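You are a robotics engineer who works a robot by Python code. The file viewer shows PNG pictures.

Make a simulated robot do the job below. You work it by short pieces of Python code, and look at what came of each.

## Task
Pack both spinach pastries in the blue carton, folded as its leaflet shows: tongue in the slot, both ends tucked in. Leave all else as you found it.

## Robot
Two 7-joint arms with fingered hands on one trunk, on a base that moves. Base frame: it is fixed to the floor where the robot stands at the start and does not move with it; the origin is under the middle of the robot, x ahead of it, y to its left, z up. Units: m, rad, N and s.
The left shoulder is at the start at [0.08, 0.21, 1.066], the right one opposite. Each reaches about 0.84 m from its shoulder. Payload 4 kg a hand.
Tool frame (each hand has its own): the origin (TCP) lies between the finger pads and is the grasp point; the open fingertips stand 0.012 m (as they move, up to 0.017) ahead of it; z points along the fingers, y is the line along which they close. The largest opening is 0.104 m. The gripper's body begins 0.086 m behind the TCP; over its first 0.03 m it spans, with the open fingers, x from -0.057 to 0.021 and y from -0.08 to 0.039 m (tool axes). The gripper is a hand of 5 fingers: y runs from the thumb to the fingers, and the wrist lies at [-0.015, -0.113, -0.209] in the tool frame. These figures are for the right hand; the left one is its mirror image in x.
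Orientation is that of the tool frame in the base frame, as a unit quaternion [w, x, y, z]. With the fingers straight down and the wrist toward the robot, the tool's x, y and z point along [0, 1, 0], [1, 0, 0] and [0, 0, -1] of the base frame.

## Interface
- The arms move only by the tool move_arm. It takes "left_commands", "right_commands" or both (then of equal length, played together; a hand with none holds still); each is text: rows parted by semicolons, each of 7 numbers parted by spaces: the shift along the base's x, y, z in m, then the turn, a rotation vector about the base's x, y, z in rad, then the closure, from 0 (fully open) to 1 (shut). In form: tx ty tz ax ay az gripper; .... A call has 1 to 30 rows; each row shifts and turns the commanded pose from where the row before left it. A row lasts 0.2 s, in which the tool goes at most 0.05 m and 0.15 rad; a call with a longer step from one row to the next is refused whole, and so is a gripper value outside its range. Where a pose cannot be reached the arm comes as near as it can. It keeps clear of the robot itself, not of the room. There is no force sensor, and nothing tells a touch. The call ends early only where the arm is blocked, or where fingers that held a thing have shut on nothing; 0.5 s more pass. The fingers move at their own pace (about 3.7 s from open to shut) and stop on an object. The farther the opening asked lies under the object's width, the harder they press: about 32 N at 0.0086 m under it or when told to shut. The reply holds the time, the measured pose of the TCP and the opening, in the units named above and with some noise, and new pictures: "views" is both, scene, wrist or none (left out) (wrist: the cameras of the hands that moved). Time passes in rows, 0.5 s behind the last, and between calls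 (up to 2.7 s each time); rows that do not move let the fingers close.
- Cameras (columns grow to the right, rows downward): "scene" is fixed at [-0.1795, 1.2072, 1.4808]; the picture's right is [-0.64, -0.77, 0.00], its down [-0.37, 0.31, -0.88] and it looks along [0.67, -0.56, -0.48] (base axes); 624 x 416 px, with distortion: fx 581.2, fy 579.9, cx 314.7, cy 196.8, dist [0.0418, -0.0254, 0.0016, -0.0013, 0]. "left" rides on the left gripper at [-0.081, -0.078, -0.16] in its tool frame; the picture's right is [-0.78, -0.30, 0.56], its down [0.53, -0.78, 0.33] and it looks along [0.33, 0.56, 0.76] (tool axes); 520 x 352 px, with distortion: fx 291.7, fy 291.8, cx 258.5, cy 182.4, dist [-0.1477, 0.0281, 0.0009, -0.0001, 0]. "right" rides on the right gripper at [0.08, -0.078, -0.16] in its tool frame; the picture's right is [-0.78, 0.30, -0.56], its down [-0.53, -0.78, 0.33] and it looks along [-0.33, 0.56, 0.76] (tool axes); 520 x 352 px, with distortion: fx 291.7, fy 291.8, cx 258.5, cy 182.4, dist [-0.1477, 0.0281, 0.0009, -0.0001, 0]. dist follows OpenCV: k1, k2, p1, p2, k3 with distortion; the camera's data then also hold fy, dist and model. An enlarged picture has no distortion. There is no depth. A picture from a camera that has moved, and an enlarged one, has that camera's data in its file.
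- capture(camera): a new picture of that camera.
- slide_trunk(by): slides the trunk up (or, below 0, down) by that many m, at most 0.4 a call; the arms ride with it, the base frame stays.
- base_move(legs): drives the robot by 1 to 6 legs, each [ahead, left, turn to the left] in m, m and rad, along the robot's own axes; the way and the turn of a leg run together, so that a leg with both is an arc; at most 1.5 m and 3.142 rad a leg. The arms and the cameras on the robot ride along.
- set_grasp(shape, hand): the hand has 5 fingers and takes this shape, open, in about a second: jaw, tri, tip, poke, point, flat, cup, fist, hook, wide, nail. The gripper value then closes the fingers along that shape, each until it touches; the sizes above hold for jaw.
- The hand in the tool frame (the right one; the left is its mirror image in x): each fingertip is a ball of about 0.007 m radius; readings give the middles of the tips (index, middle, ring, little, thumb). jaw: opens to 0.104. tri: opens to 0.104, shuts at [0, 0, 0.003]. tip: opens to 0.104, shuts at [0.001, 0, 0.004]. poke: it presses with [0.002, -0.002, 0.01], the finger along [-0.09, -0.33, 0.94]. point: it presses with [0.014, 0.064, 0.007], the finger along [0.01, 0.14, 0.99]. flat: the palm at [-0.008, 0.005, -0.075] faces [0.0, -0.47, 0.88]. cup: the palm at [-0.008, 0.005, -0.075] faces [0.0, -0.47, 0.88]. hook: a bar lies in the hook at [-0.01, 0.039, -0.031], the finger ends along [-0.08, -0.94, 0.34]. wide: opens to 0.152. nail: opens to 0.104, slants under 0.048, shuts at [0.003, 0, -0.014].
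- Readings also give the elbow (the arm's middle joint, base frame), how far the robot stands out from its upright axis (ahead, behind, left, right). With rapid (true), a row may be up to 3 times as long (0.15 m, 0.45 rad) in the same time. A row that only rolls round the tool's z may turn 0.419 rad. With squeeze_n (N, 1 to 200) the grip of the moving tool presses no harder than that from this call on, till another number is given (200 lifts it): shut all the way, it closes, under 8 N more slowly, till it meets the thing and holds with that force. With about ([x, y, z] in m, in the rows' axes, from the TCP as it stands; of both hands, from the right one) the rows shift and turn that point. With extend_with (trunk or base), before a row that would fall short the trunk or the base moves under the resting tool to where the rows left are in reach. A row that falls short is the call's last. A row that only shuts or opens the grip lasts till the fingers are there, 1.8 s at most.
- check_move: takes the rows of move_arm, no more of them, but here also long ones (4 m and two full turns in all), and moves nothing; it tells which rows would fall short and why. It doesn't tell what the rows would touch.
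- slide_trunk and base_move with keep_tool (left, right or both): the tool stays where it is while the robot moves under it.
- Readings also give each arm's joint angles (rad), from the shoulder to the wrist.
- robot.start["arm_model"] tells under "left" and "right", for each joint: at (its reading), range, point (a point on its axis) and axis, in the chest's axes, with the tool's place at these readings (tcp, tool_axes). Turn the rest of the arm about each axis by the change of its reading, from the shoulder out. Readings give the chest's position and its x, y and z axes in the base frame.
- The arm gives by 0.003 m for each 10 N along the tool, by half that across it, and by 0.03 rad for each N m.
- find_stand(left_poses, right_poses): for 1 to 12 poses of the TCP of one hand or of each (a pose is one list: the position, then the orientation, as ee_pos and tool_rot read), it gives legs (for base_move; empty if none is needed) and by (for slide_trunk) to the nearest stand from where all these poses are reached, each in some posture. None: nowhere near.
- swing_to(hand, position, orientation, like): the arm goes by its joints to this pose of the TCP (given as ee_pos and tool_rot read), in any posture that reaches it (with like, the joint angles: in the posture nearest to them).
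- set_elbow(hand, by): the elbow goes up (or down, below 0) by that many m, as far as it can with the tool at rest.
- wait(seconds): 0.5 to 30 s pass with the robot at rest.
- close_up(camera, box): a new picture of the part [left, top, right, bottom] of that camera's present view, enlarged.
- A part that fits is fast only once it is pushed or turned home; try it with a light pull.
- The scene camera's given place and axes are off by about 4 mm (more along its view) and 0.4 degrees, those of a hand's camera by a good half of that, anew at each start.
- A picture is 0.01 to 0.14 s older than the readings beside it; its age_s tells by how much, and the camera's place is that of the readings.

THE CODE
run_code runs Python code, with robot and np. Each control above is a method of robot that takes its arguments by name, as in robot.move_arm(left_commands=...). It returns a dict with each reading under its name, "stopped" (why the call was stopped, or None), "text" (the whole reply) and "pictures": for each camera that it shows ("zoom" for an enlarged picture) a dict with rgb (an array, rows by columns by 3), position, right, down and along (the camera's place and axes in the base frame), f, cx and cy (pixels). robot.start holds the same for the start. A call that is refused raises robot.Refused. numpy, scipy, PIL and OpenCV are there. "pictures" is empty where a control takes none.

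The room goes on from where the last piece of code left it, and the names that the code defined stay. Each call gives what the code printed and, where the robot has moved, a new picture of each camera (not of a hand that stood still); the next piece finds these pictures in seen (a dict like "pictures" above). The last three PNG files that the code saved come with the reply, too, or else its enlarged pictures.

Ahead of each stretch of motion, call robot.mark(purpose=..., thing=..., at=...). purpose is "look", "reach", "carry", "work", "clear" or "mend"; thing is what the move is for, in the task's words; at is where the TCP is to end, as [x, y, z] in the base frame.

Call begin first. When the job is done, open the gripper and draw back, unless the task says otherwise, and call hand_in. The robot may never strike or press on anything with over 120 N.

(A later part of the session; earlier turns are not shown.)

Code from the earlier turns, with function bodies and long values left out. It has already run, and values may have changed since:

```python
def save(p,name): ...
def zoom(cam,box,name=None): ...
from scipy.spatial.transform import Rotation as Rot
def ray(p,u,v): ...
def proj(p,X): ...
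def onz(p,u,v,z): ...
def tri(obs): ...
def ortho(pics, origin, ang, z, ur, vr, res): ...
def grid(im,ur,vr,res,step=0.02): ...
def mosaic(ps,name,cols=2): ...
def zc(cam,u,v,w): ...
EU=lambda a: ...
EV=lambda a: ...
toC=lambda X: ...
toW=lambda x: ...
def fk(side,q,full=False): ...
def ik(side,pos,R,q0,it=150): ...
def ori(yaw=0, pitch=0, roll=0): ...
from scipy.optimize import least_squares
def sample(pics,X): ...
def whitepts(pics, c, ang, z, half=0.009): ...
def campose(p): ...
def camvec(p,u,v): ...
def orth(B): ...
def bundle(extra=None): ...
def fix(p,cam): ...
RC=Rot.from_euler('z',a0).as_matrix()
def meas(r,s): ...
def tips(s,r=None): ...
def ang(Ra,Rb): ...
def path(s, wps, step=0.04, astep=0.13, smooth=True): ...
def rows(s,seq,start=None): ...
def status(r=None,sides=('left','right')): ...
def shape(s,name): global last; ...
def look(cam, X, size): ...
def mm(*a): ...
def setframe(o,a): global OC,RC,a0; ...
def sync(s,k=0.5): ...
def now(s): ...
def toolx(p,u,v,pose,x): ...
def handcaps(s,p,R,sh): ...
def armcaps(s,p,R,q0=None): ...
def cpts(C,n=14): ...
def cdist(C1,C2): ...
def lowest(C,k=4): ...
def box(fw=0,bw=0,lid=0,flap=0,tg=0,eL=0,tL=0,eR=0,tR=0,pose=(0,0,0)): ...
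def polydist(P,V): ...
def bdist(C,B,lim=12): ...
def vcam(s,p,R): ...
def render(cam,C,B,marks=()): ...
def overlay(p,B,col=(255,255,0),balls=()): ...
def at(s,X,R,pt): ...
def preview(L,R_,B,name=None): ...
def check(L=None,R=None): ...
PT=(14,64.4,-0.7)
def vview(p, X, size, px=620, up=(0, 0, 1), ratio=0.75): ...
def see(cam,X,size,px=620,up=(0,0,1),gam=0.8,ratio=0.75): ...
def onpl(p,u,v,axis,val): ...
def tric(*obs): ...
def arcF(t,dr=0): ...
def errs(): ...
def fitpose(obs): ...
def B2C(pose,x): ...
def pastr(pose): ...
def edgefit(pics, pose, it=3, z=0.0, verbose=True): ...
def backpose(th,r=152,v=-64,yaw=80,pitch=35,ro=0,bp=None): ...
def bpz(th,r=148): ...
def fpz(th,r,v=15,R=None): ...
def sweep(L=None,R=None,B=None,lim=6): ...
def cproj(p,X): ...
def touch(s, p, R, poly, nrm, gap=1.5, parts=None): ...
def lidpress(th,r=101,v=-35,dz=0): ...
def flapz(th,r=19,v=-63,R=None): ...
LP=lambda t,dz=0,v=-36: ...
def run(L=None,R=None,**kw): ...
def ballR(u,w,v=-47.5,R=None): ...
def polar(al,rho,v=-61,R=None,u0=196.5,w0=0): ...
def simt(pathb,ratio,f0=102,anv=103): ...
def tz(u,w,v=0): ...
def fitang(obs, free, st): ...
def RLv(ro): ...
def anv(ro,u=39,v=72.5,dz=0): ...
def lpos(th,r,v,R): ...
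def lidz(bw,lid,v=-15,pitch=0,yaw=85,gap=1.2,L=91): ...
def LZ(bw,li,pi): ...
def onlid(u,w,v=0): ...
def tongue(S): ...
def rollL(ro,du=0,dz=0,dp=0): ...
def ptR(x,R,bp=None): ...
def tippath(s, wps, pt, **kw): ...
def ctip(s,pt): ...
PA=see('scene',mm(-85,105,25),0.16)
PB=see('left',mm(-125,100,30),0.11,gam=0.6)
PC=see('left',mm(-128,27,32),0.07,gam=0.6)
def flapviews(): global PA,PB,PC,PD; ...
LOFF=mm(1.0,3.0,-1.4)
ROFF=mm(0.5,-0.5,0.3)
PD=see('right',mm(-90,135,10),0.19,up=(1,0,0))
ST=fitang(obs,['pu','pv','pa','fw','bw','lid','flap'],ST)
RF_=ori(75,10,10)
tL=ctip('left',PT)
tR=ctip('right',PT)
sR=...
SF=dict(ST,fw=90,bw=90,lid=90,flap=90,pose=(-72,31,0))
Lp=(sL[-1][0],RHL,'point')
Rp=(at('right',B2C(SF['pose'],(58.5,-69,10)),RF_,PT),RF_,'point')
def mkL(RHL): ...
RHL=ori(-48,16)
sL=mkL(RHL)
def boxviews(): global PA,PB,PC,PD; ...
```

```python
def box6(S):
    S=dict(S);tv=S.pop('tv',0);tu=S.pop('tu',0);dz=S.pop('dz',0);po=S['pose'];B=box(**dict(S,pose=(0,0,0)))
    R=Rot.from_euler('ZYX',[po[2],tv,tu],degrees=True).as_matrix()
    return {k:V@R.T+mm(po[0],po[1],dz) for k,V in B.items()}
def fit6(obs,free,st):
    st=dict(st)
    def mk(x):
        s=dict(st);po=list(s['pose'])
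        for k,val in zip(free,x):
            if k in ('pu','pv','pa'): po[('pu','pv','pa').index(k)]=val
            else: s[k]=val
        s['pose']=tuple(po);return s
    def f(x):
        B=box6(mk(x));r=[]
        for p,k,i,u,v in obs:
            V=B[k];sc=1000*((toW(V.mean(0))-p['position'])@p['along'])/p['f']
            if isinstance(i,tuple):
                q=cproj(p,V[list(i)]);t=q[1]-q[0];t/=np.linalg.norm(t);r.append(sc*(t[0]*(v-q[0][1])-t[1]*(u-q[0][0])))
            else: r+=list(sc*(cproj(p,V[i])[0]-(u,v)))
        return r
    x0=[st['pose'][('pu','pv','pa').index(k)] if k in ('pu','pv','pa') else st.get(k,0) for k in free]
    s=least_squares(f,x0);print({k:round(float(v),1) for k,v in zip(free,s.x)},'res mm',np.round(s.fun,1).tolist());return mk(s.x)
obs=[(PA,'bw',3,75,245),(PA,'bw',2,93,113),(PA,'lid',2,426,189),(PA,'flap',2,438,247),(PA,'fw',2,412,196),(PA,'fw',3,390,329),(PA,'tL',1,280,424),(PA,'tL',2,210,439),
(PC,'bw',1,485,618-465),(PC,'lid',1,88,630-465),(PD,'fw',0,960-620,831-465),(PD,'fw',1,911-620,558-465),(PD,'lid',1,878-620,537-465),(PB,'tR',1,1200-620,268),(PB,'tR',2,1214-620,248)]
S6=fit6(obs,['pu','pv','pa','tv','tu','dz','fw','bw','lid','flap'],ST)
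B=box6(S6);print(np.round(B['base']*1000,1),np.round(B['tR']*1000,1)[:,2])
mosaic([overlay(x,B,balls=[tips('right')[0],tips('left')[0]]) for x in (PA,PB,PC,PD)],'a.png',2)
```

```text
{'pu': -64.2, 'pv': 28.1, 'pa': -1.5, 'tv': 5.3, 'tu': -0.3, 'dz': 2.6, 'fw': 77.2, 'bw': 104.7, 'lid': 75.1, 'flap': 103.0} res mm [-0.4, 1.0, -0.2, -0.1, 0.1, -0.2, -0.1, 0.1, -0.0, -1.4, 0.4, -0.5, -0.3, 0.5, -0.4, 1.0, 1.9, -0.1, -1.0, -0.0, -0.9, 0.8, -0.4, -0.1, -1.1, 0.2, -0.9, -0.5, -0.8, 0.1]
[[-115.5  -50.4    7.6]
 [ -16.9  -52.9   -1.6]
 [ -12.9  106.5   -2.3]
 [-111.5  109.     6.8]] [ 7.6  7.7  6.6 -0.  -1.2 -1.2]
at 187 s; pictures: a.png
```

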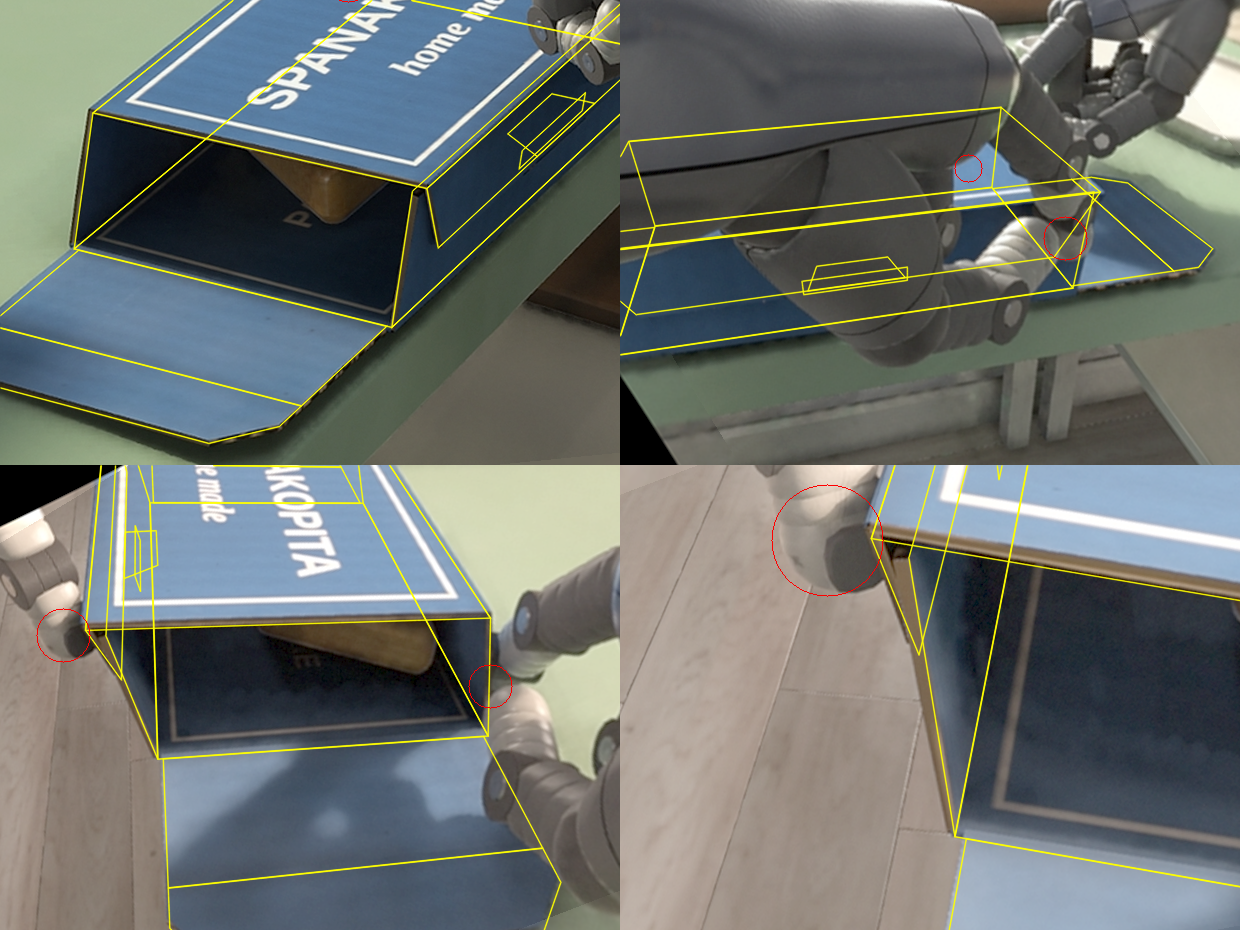

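```python
tL=ctip('left',PT);tR=ctip('right',PT)
sL=tippath('left',[(mm(-141,-37,47)+LOFF,None,0,3),(mm(-140,-37,52)+LOFF,None,0,1),(mm(-136,-37,50)+LOFF,None,0,2),(mm(-131,-38,48)+LOFF,None,0,2),(mm(-122,-41,48.5)+LOFF,None,0,5)],PT)
sR=tippath('right',[(tR+mm(4.5,0,0),None,0,3),(tR+mm(4.5,0,0),None,0,3),(tR+mm(2,0,0),None,0,2),(tR+mm(-4,1.5,1),None,0,5)],PT)
assert check(sL,sR)
run(sL,sR);errs();boxviews()
```

```text
every row is in reach
t 190.6 stopped None
left pos [-153.8   14.3   28.9] err [-1.9 -3.   0.3] rot [-0.001 -0.003 -0.011] w 0.096 q [1.302, -1.023, -0.588, 2.157, 0.417, -1.449, -1.864]
  tool tips [[-14.3, 60.1, 0.3], [9.3, -7.1, -57.1], [24.8, -10.6, -62.7], [37.6, -9.3, -66.6], [-17.5, 31.1, -27.2]]
  tips [[-126.3, -38.6, 45.3], [-161.9, 37.4, 81.8], [-153.5, 51.3, 86.2], [-143.8, 59.7, 90.4], [-152.2, -14.1, 63.7]]
right pos [ -24.  -103.9   -3.6] err [ 1.6 -1.7 -0.7] rot [-0.001  0.004 -0.021] w 0.096 q [0.579, 0.298, -0.649, 1.452, 0.991, -1.51, -1.114]
  tool tips [[12.0, 61.9, 0.0], [-10.2, -6.4, -57.7], [-25.3, -10.1, -62.8], [-36.5, -10.1, -67.6], [18.4, 30.9, -26.5]]
  tips [[-16.5, -42.6, 9.0], [-9.4, -125.0, 49.5], [4.4, -133.7, 51.2], [15.5, -137.8, 53.8], [-28.8, -75.5, 30.6]]
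errL [-3.4303 -3.9351 -0.1763] errR [ 3.9286 -0.5    -1.4049]
at 191 s; pictures: scene, right, left, a.png
```

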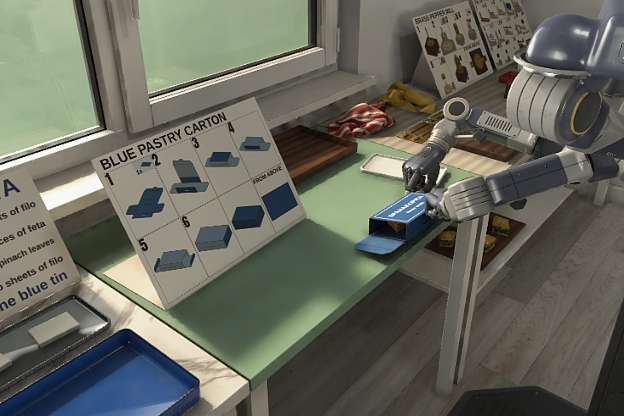

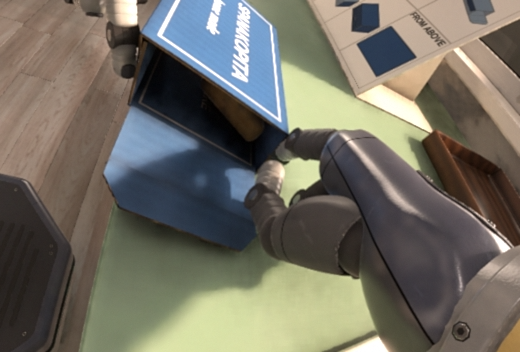

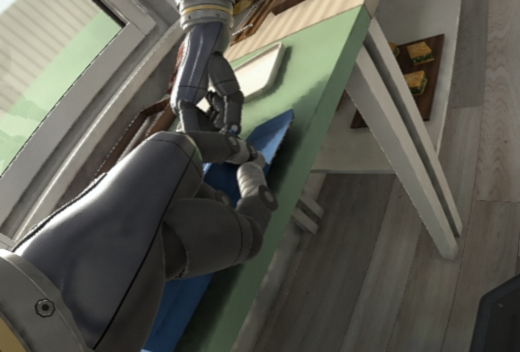

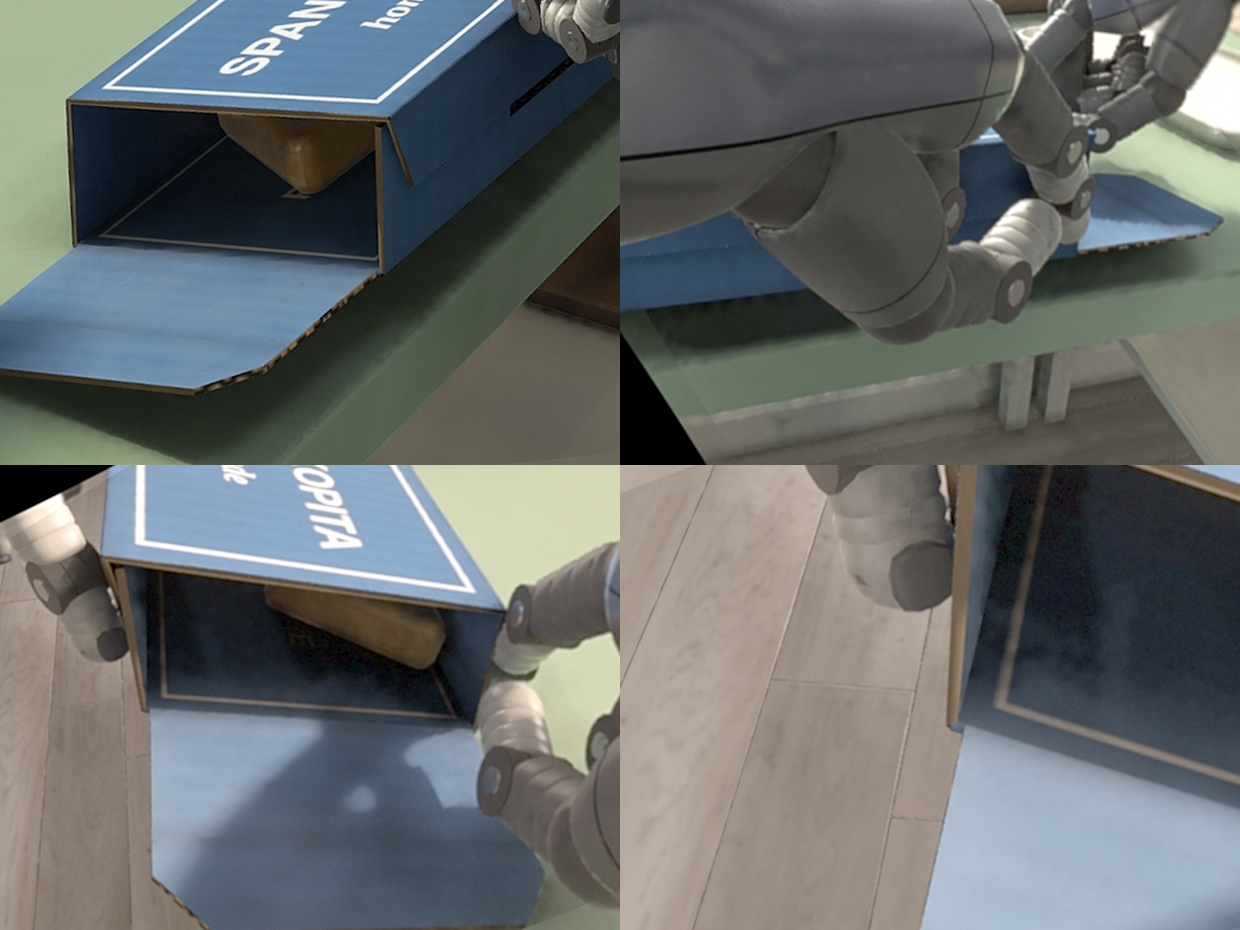

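```python
obs=[(PA,'bw',3,78,243),(PA,'bw',2,72,103),(PA,'lid',2,385,123),(PA,'flap',2,409,185),(PA,'fw',2,376,126),(PA,'fw',3,378,272),(PA,'tL',1,262,369),(PA,'tL',2,195,389),
(PC,'bw',1,500,612-465),(PC,'lid',1,107,563-465),(PD,'fw',0,960-620,724-465),(PC,'fw',1,121,570-465),(PC,'bw',0,472,724-465),(PC,'tR',1,153,875-465),(PB,'tR',1,1211-620,233),(PB,'tR',2,1223-620,218)]
S6=fit6(obs,['pu','pv','pa','tv','tu','dz','fw','bw','lid','flap'],S6)
B=box6(S6);print(np.round(B['base']*1000,1),np.round(B['lid']*1000,1))
mosaic([overlay(x,B,balls=[tips('right')[0],tips('left')[0]]) for x in (PA,PB,PC,PD)],'a.png',2)
```

```text
{'pu': -65.1, 'pv': 29.3, 'pa': -2.5, 'tv': 15.0, 'tu': -0.2, 'dz': 11.8, 'fw': 77.5, 'bw': 104.1, 'lid': 76.6, 'flap': 107.4} res mm [-0.6, 1.0, -0.9, -0.8, 1.0, -0.1, -0.2, 0.5, -0.1, -0.8, 0.8, -0.2, 0.6, -0.1, -0.2, 0.7, 2.0, -0.9, -2.0, -0.5, -1.3, 0.2, -0.3, -1.6, 1.0, 3.1, -0.2, 1.6, -2.4, -0.2, -1.2, 0.5]
[[-116.3  -48.2   24.9]
 [ -20.8  -52.4   -0.8]
 [ -13.9  106.8   -1.2]
 [-109.4  111.1   24.4]] [[ -20.1  -52.3   44.7]
 [-118.3  -48.    69.9]
 [-111.4  111.3   69.5]
 [ -13.1  106.9   44.3]]
at 191 s; pictures: a.png
```

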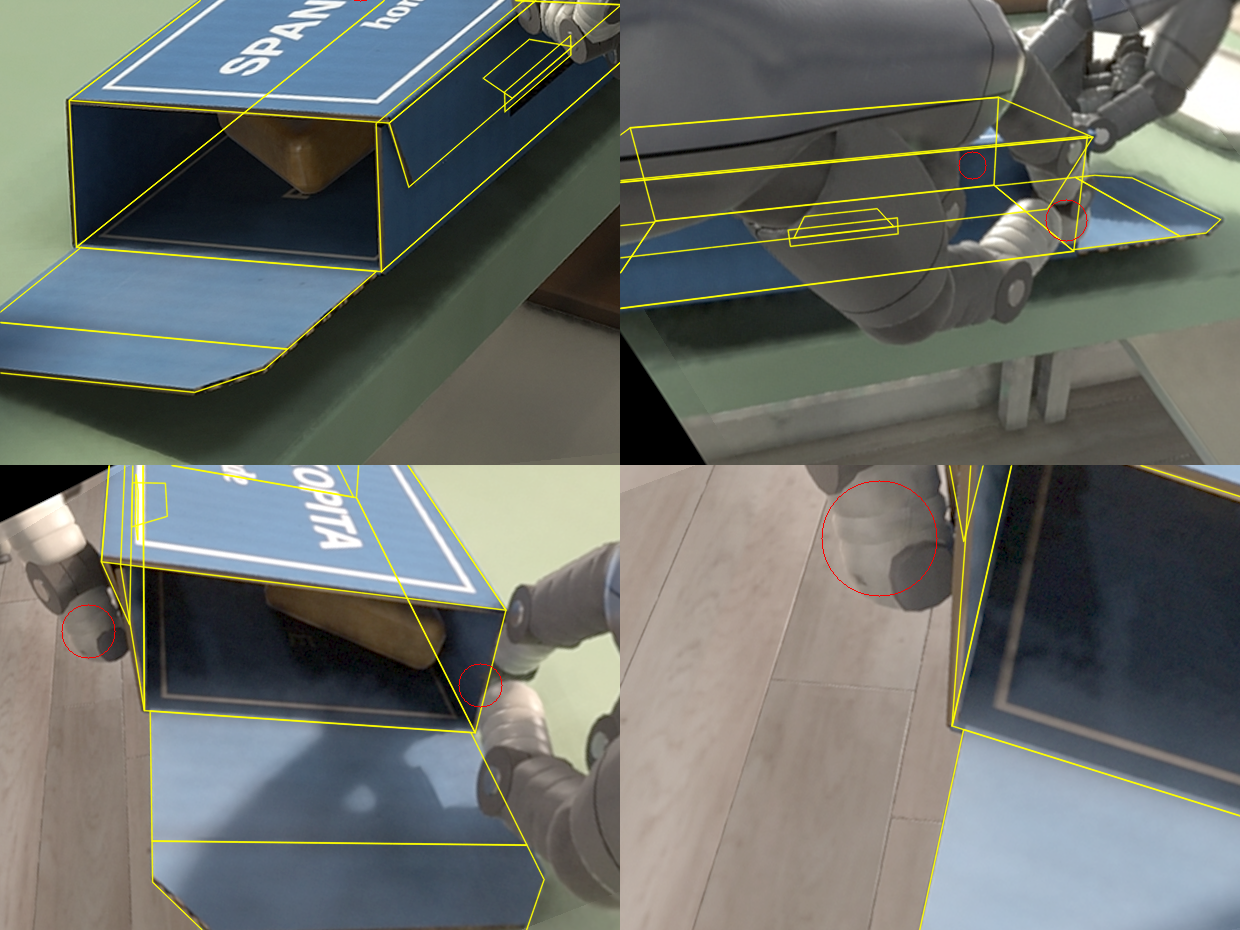

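```python
tL=ctip('left',PT);tR=ctip('right',PT)
sL=tippath('left',[(tL+mm(-5,-4,-11),None,0,3),(tL+mm(-10,-7,-25),None,0,3),(mm(-149,-45,30)+LOFF,None,0,3),(mm(-149,-40,52)+LOFF,None,0,2),(mm(-143,-38,57)+LOFF,None,0,2)],PT)
sR=tippath('right',[(tR+mm(0,0,0),None,0,3),(tR+mm(0,0,0),None,0,3),(tR+mm(4.5,0,0),None,0,2)],PT)
assert check(sL,sR)
run(sL,sR);errs();boxviews()
```

```text
every row is in reach
t 194.1 stopped None
left pos [-172.4   16.5   37.3] err [ 0.5 -3.7  0.2] rot [-0.001  0.001 -0.   ] w 0.0002 q [1.323, -1.105, -0.517, 2.218, 0.424, -1.48, -1.95]
  tool tips [[-15.1, 63.4, -0.3], [9.3, -7.1, -57.1], [24.8, -10.6, -62.7], [36.9, -8.9, -66.0], [-17.5, 31.1, -27.2]]
  tips [[-142.9, -38.8, 55.1], [-180.5, 39.5, 90.3], [-172.3, 53.5, 94.7], [-162.8, 61.1, 98.3], [-170.4, -11.8, 72.1]]
right pos [ -21.3 -101.3   -2.4] err [-0.3  0.8  0.5] rot [-0.001 -0.    -0.003] w 0.096 q [0.567, 0.314, -0.653, 1.442, 1.005, -1.511, -1.117]
  tool tips [[13.7, 62.8, -1.5], [-10.2, -6.4, -57.7], [-25.3, -10.1, -62.8], [-36.5, -10.1, -67.6], [18.4, 30.9, -26.5]]
  tips [[-16.2, -38.9, 12.2], [-6.6, -122.2, 50.7], [7.3, -130.7, 52.4], [18.5, -134.6, 55.2], [-26.8, -73.1, 31.8]]
errL [-0.3009 -5.034   0.2306] errR [0.5339 2.0368 0.1223]
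at 194 s; pictures: scene, right, left, a.png
```

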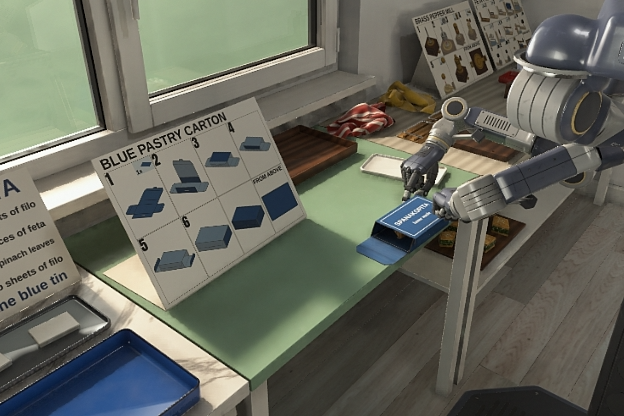

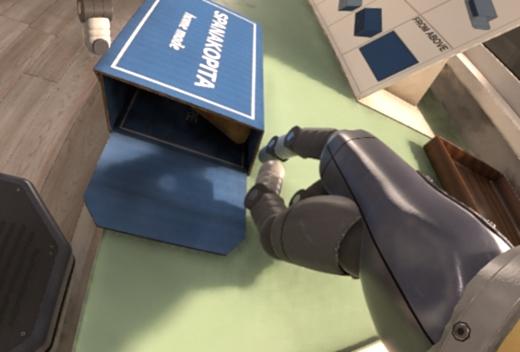

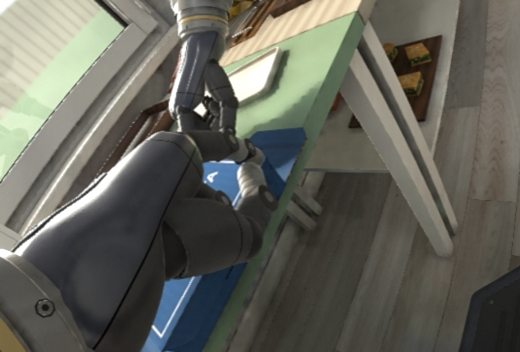

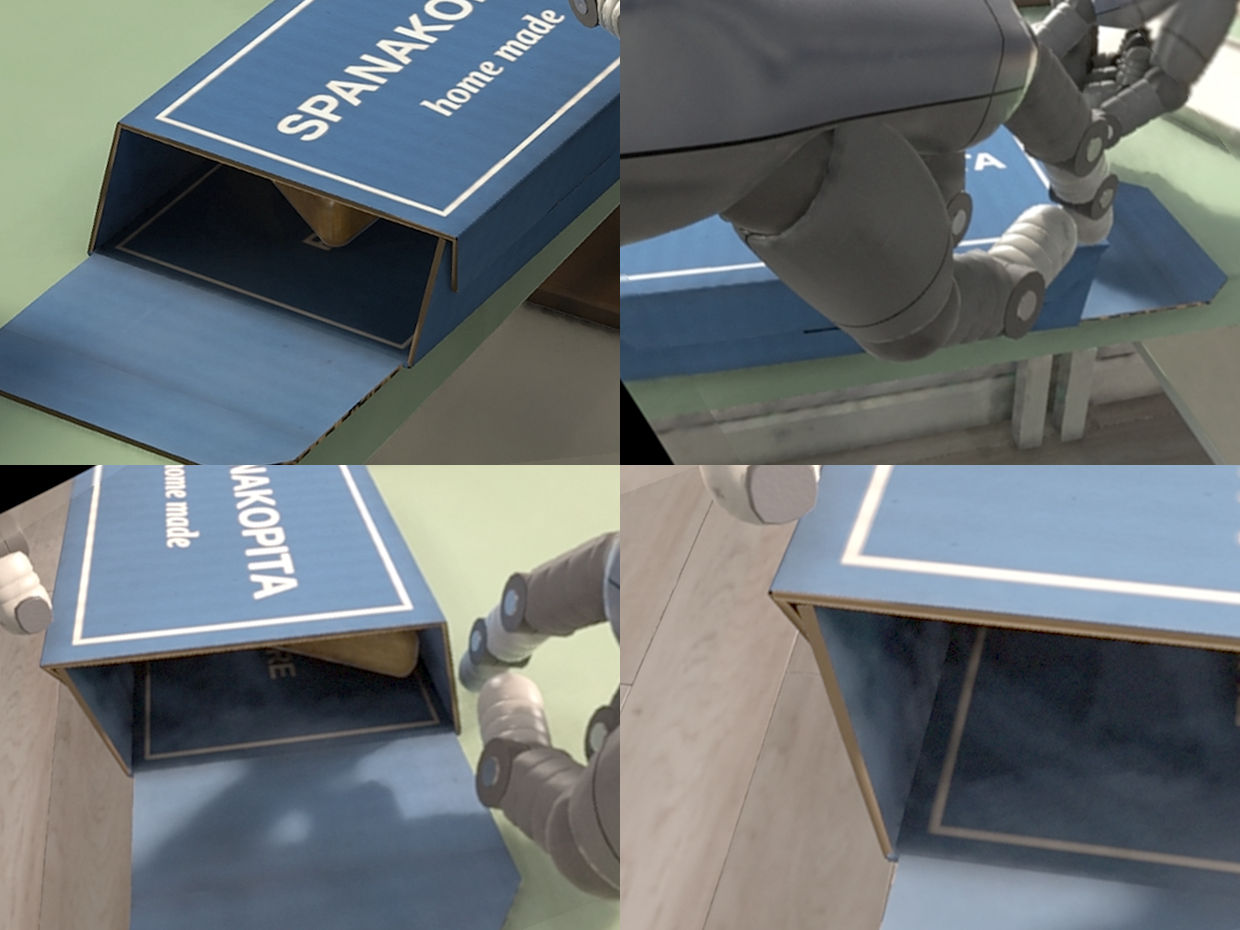

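```python
obs=[(PA,'bw',3,93,253),(PA,'bw',2,122,127),(PA,'lid',2,452,242),(PA,'flap',2,453,291),(PA,'fw',2,438,239),(PA,'fw',3,405,365),(PA,'tL',1,303,455),
(PC,'bw',1,442,627-465),(PC,'bw',0,455,730-465),(PD,'lid',1,783-620,602-465),(PD,'fw',0,896-620,855-465),(PD,'fw',1,812-620,606-465),(PB,'tR',1,1211-620,300),(PB,'tR',2,1227-620,277)]
S6=fit6(obs,['pu','pv','pa','tv','dz','fw','bw','lid','flap'],dict(S6,tv=0,tu=0,dz=0))
ST=fit6(obs,['pu','pv','pa','fw','bw','lid','flap'],ST);BP=ST['pose']
B=box6(ST);print(np.round(B['base']*1000,1),np.round(B['lid']*1000,1))
PE=see('right',mm(-138,-40,48),0.05,gam=0.7);PF=see('left',mm(-138,-42,48),0.05,gam=0.7)
mosaic([overlay(x,B,balls=[tips('right')[0],tips('left')[0]]) for x in (PA,PC,PE,PF)],'a.png',2)
```

```text
{'pu': -72.0, 'pv': 29.8, 'pa': -2.2, 'tv': 0.8, 'dz': -0.9, 'fw': 77.8, 'bw': 104.3, 'lid': 77.3, 'flap': 107.1} res mm [-0.2, 0.5, 0.0, -0.8, 1.4, -0.3, -0.0, 0.1, 1.0, -2.2, 1.5, -0.9, -1.7, 1.2, 1.4, -1.3, 1.7, 2.3, -1.4, 0.4, -1.1, 0.3, -0.2, -1.3, -2.3, 1.1, -1.8, 1.3]
{'pu': -72.0, 'pv': 29.7, 'pa': -2.2, 'fw': 78.7, 'bw': 103.9, 'lid': 77.8, 'flap': 106.8} res mm [-0.1, -0.9, 0.3, -2.2, 1.6, -0.2, -0.0, 0.0, 1.0, -2.4, 1.5, -1.1, -1.7, 1.0, 1.2, -2.9, 2.0, 1.1, -1.8, 0.4, -1.2, 0.2, -0.3, -1.5, -2.1, 1.0, -1.5, 1.0]
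[[-124.5  -48.1    0. ]
 [ -25.6  -51.8    0. ]
 [ -19.5  107.4    0. ]
 [-118.5  111.2    0. ]] [[ -36.6  -51.4   44.2]
 [-138.   -47.5   41.1]
 [-131.9  111.7   41.1]
 [ -30.5  107.9   44.2]]
at 194 s; pictures: a.png
```

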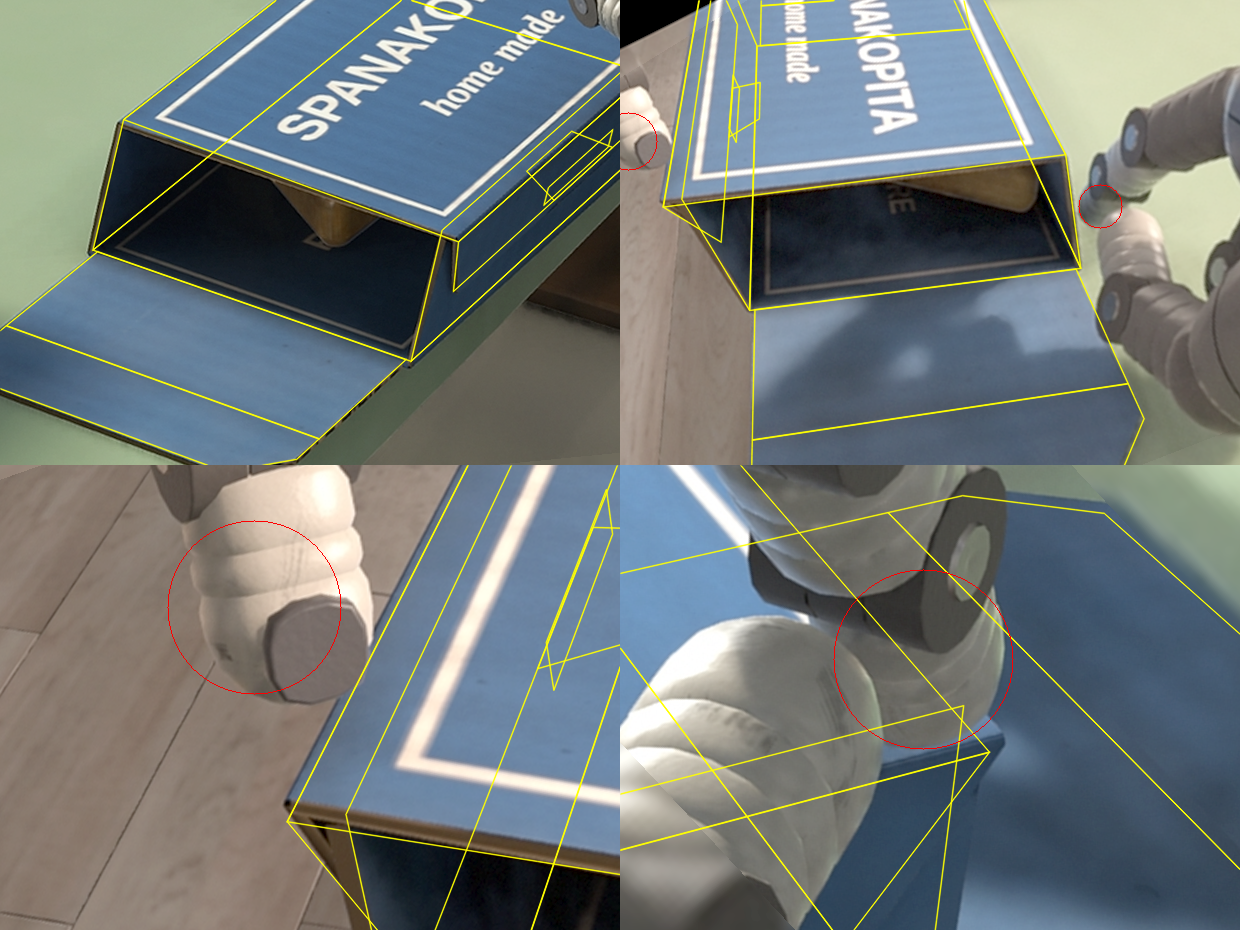

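```python
tL=ctip('left',PT);tR=ctip('right',PT)
sL=tippath('left',[(tL+mm(1.5,0,-9.5),None,0,3),(tL+mm(12,-4,-9.8),None,0,5)],PT)
sR=tippath('right',[(tR+mm(-3,0,0),None,0,3),(tR+mm(-6,5,0),None,0,5)],PT)
run(sL,sR);errs();boxviews()
```

```text
t 196.2 stopped None
left pos [-161.4   11.6   30.3] err [-0.5 -4.6  3. ] rot [-0.014 -0.01  -0.008] w 0.0959 q [1.311, -1.058, -0.555, 2.166, 0.433, -1.456, -1.909]
  tool tips [[-15.1, 61.8, -0.3], [9.3, -7.1, -57.1], [24.8, -10.6, -62.7], [36.9, -8.9, -66.0], [-17.5, 31.1, -27.2]]
  tips [[-133.5, -42.6, 48.7], [-169.9, 35.4, 82.9], [-161.6, 49.4, 87.2], [-152.1, 56.9, 90.8], [-160.0, -16.3, 65.5]]
right pos [-26.3 -96.9  -2.9] err [ 0.7  0.3 -0. ] rot [-0.001  0.001 -0.011] w 0.096 q [0.571, 0.291, -0.653, 1.463, 0.99, -1.504, -1.108]
  tool tips [[12.0, 63.4, -0.1], [-10.2, -6.4, -57.7], [-25.3, -10.1, -62.8], [-36.5, -10.1, -67.6], [18.4, 30.9, -26.5]]
  tips [[-19.0, -34.1, 10.1], [-11.7, -117.8, 50.2], [2.1, -126.4, 51.9], [13.3, -130.4, 54.6], [-31.5, -68.5, 31.3]]
errL [-0.4468 -7.1716  2.7256] errR [ 2.1897  1.3242 -0.6419]
at 196 s; pictures: scene, right, left, a.png
```

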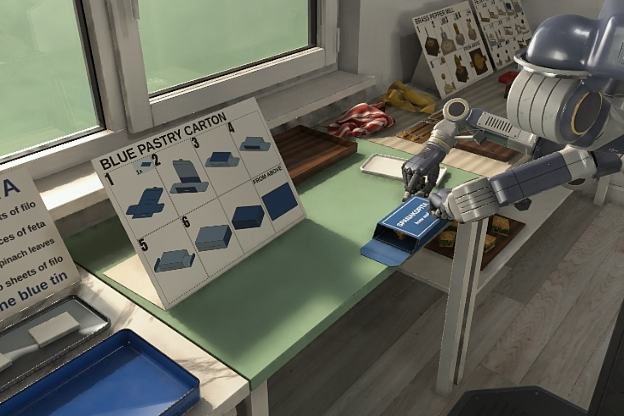

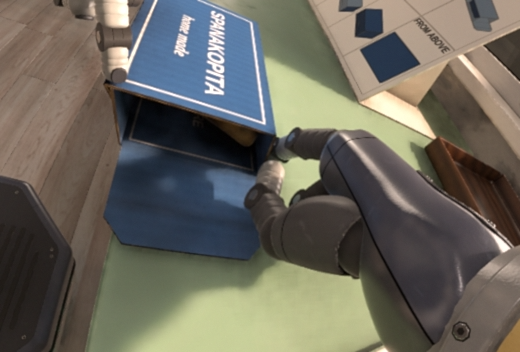

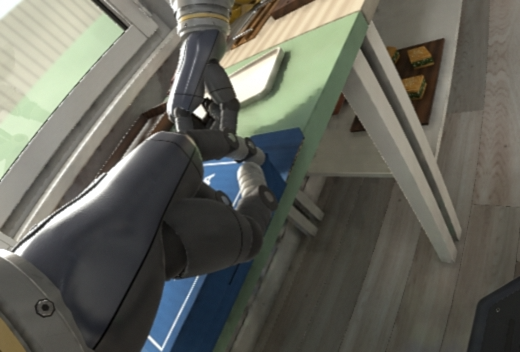

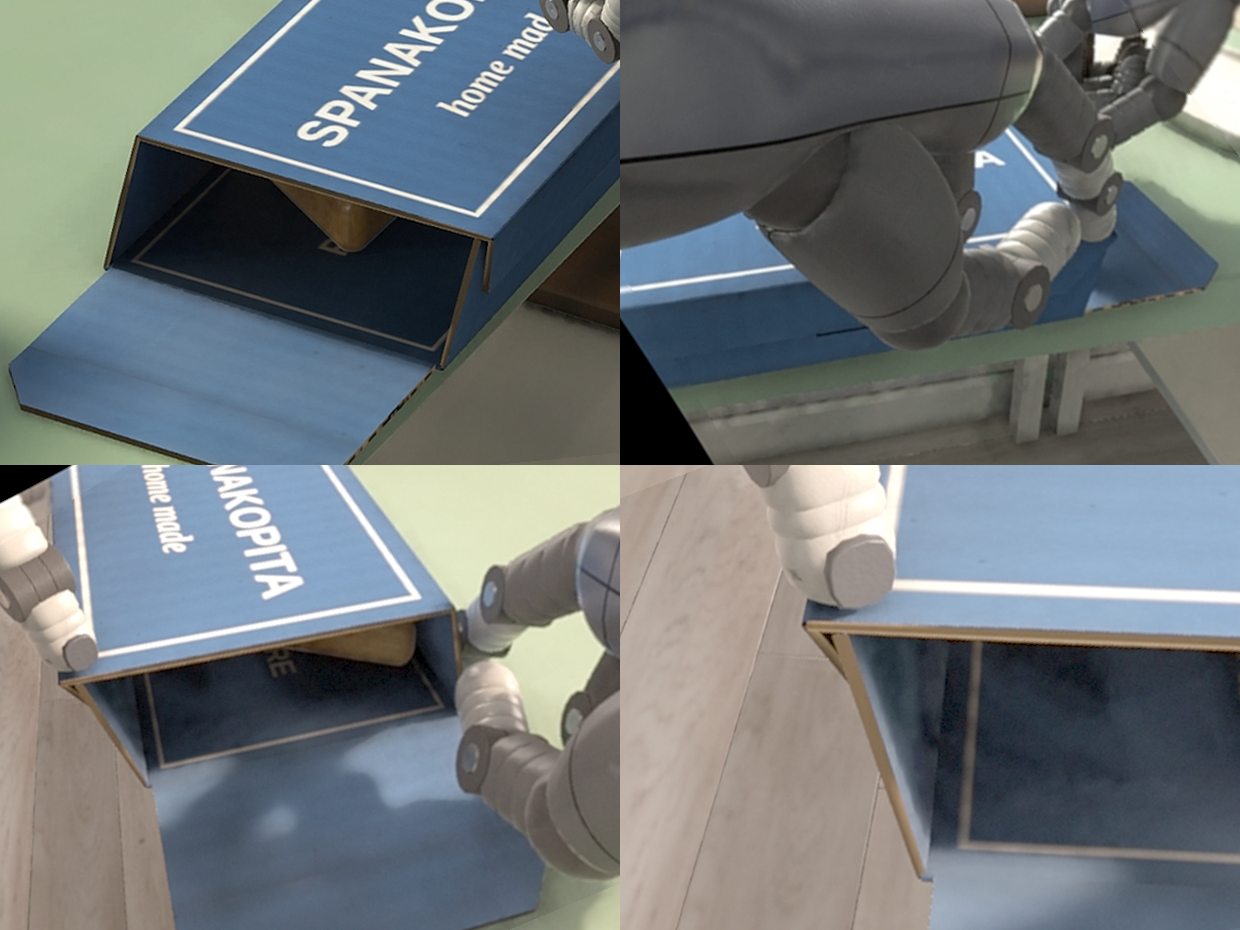

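```python
obs=[(PA,'bw',3,110,267),(PA,'bw',2,139,140),(PA,'lid',2,489,241),(PA,'flap',2,484,291),(PA,'fw',2,474,238),(PA,'fw',3,439,366),(PA,'tL',3,19,405),(PA,'tL',4,9,365),
(PC,'bw',1,452,612-465),(PD,'lid',1,818-620,631-465),(PD,'fw',0,927-620,876-465),(PD,'fw',1,846-620,634-465),(PC,'tR',3,535,908-465),(PB,'tR',1,1204-620,286),(PB,'tR',2,1218-620,262)]
S6=fit6(obs,['pu','pv','pa','tv','tu','dz','fw','bw','lid','flap'],dict(S6,tv=0,tu=0,dz=0))
B=box6(S6);print(np.round(B['base']*1000,1),np.round(B['lid']*1000,1))
PE=see('right',mm(-134,-44,46),0.05,gam=0.7);PF=see('right',mm(-25,-45,22),0.08,gam=0.45)
mosaic([overlay(PA,B),overlay(PC,B,balls=[tips('right')[0],tips('left')[0]]),PE,PF],'a.png',2)
```

```text
{'pu': -72.7, 'pv': 29.3, 'pa': 1.9, 'tv': 0.2, 'tu': -0.5, 'dz': -1.0, 'fw': 77.7, 'bw': 104.5, 'lid': 76.6, 'flap': 105.7} res mm [-0.9, 0.2, 0.1, -0.9, 0.2, 0.1, -0.2, 0.3, -0.1, -0.8, 0.1, -0.2, 0.5, 0.9, -0.0, 0.9, 1.5, -1.2, -2.1, -0.2, -0.5, 0.8, -0.4, -1.0, 1.5, 2.4, -1.0, 0.2, -1.4, 0.7]
[[-119.6  -52.    -0.1]
 [ -20.6  -48.7   -0.5]
 [ -25.9  110.6   -1.9]
 [-124.8  107.3   -1.5]] [[ -31.8  -48.7   43.6]
 [-133.2  -52.1   42.1]
 [-138.5  107.3   40.7]
 [ -37.1  110.6   42.2]]
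at 196 s; pictures: a.png
```

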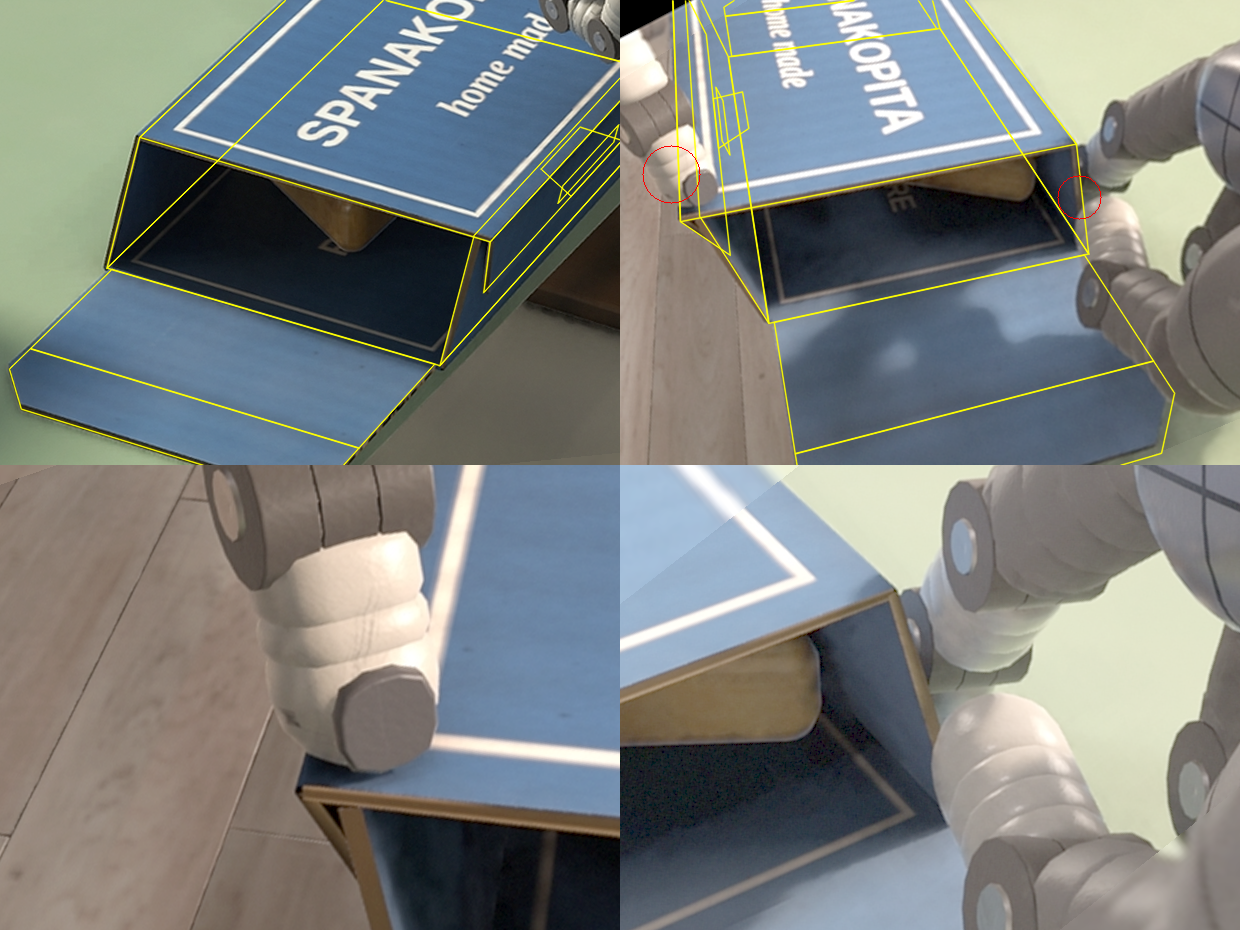

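```python
tL=ctip('left',PT);tR=ctip('right',PT)
sL=tippath('left',[(tL+mm(-5,1,4),None,0,1),(tL+mm(-15,4,4),None,0,1),(tL+mm(-19,5,-0.7),None,0,2)],PT)
run(sL,None);errs()
PA=see('scene',mm(-85,105,25),0.16);PC=see('right',mm(-72,-50,22),0.17,gam=0.6)
PE=see('right',mm(-140,-42,44),0.05,gam=0.7);PF=see('left',mm(-140,-42,44),0.05,gam=0.7)
mosaic([PA,PC,overlay(PE,{},balls=[tips('left')[0]]),overlay(PF,{},balls=[tips('left')[0]])],'a.png',2)
for x in (PE,PF): print(np.round(RC.T@x['along'],2))
```

```text
t 197.5 stopped None
left pos [-179.3   16.5   27.2] err [ 0.6 -4.8  0.6] rot [-0.003  0.    -0.   ] w 0.0 q [1.307, -1.098, -0.468, 2.19, 0.469, -1.468, -1.984]
  tool tips [[-13.6, 61.1, 1.2], [9.3, -7.1, -57.1], [24.8, -10.6, -62.7], [36.9, -8.9, -66.0], [-17.5, 31.1, -27.2]]
  tips [[-149.9, -36.5, 43.0], [-187.5, 39.6, 80.1], [-179.2, 53.6, 84.5], [-169.7, 61.2, 88.1], [-177.3, -11.8, 62.0]]
errL [-0.91   -4.7031 -0.0472] errR [-0.7559  0.6182 -0.0276]
[-0.18  0.78 -0.6 ]
[ 0.77 -0.4  -0.5 ]
at 198 s; pictures: scene, left, a.png
```

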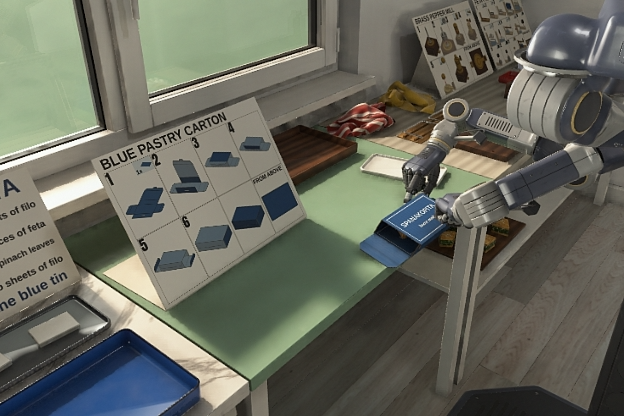

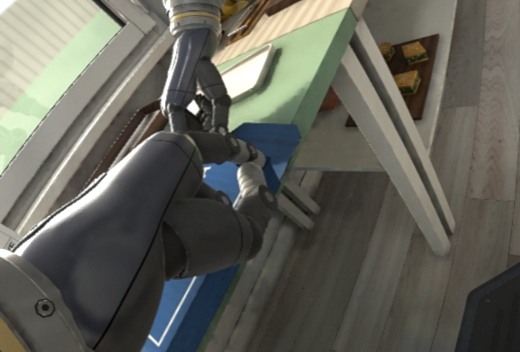

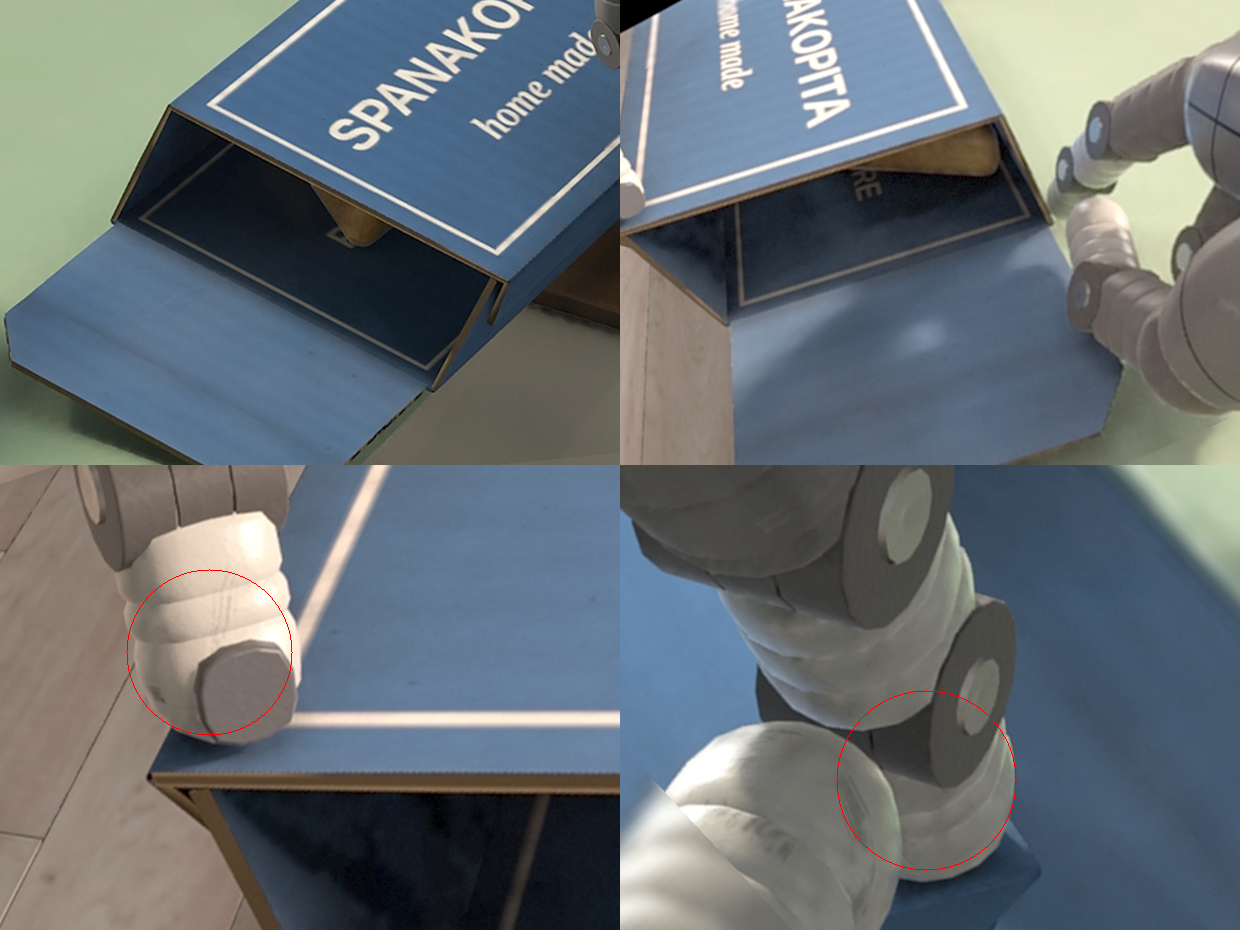

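```python
obs=[(PA,'bw',3,115,221),(PA,'bw',2,172,110),(PA,'lid',2,503,284),(PA,'flap',2,488,321),(PA,'fw',2,491,279),(PA,'fw',3,428,386),(PA,'tL',3,10,360),(PA,'tL',4,5,316),
(PC,'bw',1,999-620,120),(PC,'bw',0,1048-620,222),(PE,'lid',1,160,783-465),(PC,'fw',0,729-620,322),(PE,'fw',1,210,790-465),(PC,'tR',3,1103-620,431)]
S6=fit6(obs,['pu','pv','pa','tv','tu','dz','fw','bw','lid','flap'],S6)
B=box6(S6);print(np.round(B['base']*1000,1),np.round(B['lid']*1000,1));status(None,['right'])
```

```text
{'pu': -80.1, 'pv': 35.0, 'pa': -1.7, 'tv': -10.7, 'tu': 0.9, 'dz': 4.7, 'fw': 77.1, 'bw': 104.7, 'lid': 75.8, 'flap': 107.4} res mm [-1.0, 0.3, 0.1, -0.8, 1.3, -0.3, -0.4, 0.5, 0.5, -0.6, 0.3, 0.9, -0.2, 0.6, -0.7, -0.0, -0.1, -0.8, 1.0, 0.6, 0.0, -0.0, 0.4, 0.0, -0.0, -0.3, -0.9, 0.9]
[[-130.8  -43.2   -5.8]
 [ -33.6  -46.    12.5]
 [ -29.4  113.3   15.1]
 [-126.7  116.1   -3.2]] [[ -53.1  -46.2   53.6]
 [-152.6  -43.3   33.8]
 [-148.5  116.    36.4]
 [ -49.   113.1   56.2]]
t 197.5 stopped None
right pos [-28.6 -96.4  -2.5] err [-1.5  0.7  0.4] rot [-0.     0.002 -0.003] w 0.096 q [0.569, 0.29, -0.656, 1.461, 0.991, -1.51, -1.115]
  tool tips [[13.4, 62.9, -0.2], [-10.2, -6.4, -57.7], [-25.3, -10.1, -62.8], [-36.5, -10.1, -67.6], [18.4, 30.9, -26.5]]
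  tips [[-23.2, -33.7, 10.8], [-13.7, -117.3, 50.6], [0.2, -125.8, 52.3], [11.4, -129.7, 55.0], [-34.0, -68.2, 31.7]]
at 198 s; pictures: none, as the robot has not moved
```

```python
tL=ctip('left',PT);tR=ctip('right',PT)
sL=tippath('left',[(tL+mm(6,0,11),None,0,3),(tL+mm(1,2,16),None,0,1),(tL+mm(-10,5,12),None,0,1),(tL+mm(-8,7,-0.2),None,0,2)],PT)
sR=tippath('right',[(tR+mm(7,2,0),None,0,2)],PT)
run(sL,sR);errs()
PA=see('scene',mm(-85,105,25),0.16);PC=see('right',mm(-80,-45,22),0.17,gam=0.6)
PE=see('right',mm(-150,-34,44),0.05,gam=0.7);PF=see('left',mm(-150,-34,44),0.05,gam=0.7)
mosaic([PA,PC,overlay(PE,{},balls=[tips('left')[0]]),overlay(PF,{},balls=[tips('left')[0]])],'a.png',2)
for x in (PE,PF): print(np.round(RC.T@x['along'],2))
```

```text
t 200.1 stopped None
left pos [-189.7   24.9   26.6] err [-1.8 -3.3  0.2] rot [0.001 0.002 0.002] w 0.0962 q [1.293, -1.093, -0.408, 2.21, 0.51, -1.496, -2.005]
  tool tips [[-14.1, 62.1, 0.0], [9.3, -7.1, -57.1], [24.8, -10.6, -62.7], [36.9, -8.9, -66.0], [-17.5, 31.1, -27.2]]
  tips [[-160.2, -28.9, 43.6], [-197.9, 47.8, 79.6], [-189.6, 61.9, 84.0], [-180.2, 69.4, 87.7], [-187.6, -3.5, 61.3]]
right pos [-20.8 -94.4  -2.4] err [-0.7  0.7  0.5] rot [-0.     0.002 -0.003] w 0.096 q [0.55, 0.314, -0.656, 1.438, 1.002, -1.496, -1.105]
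  tool tips [[13.4, 62.9, -0.2], [-10.2, -6.4, -57.7], [-25.3, -10.1, -62.8], [-36.5, -10.1, -67.6], [18.4, 30.9, -26.5]]
  tips [[-15.4, -31.7, 10.9], [-5.9, -115.3, 50.7], [8.0, -123.8, 52.4], [19.2, -127.7, 55.1], [-26.2, -66.2, 31.8]]
errL [-4.1203 -5.9749 -0.6652] errR [0.4238 2.0726 0.7221]
[-0.27  0.77 -0.57]
[ 0.78 -0.39 -0.5 ]
at 200 s; pictures: scene, right, left, a.png
```

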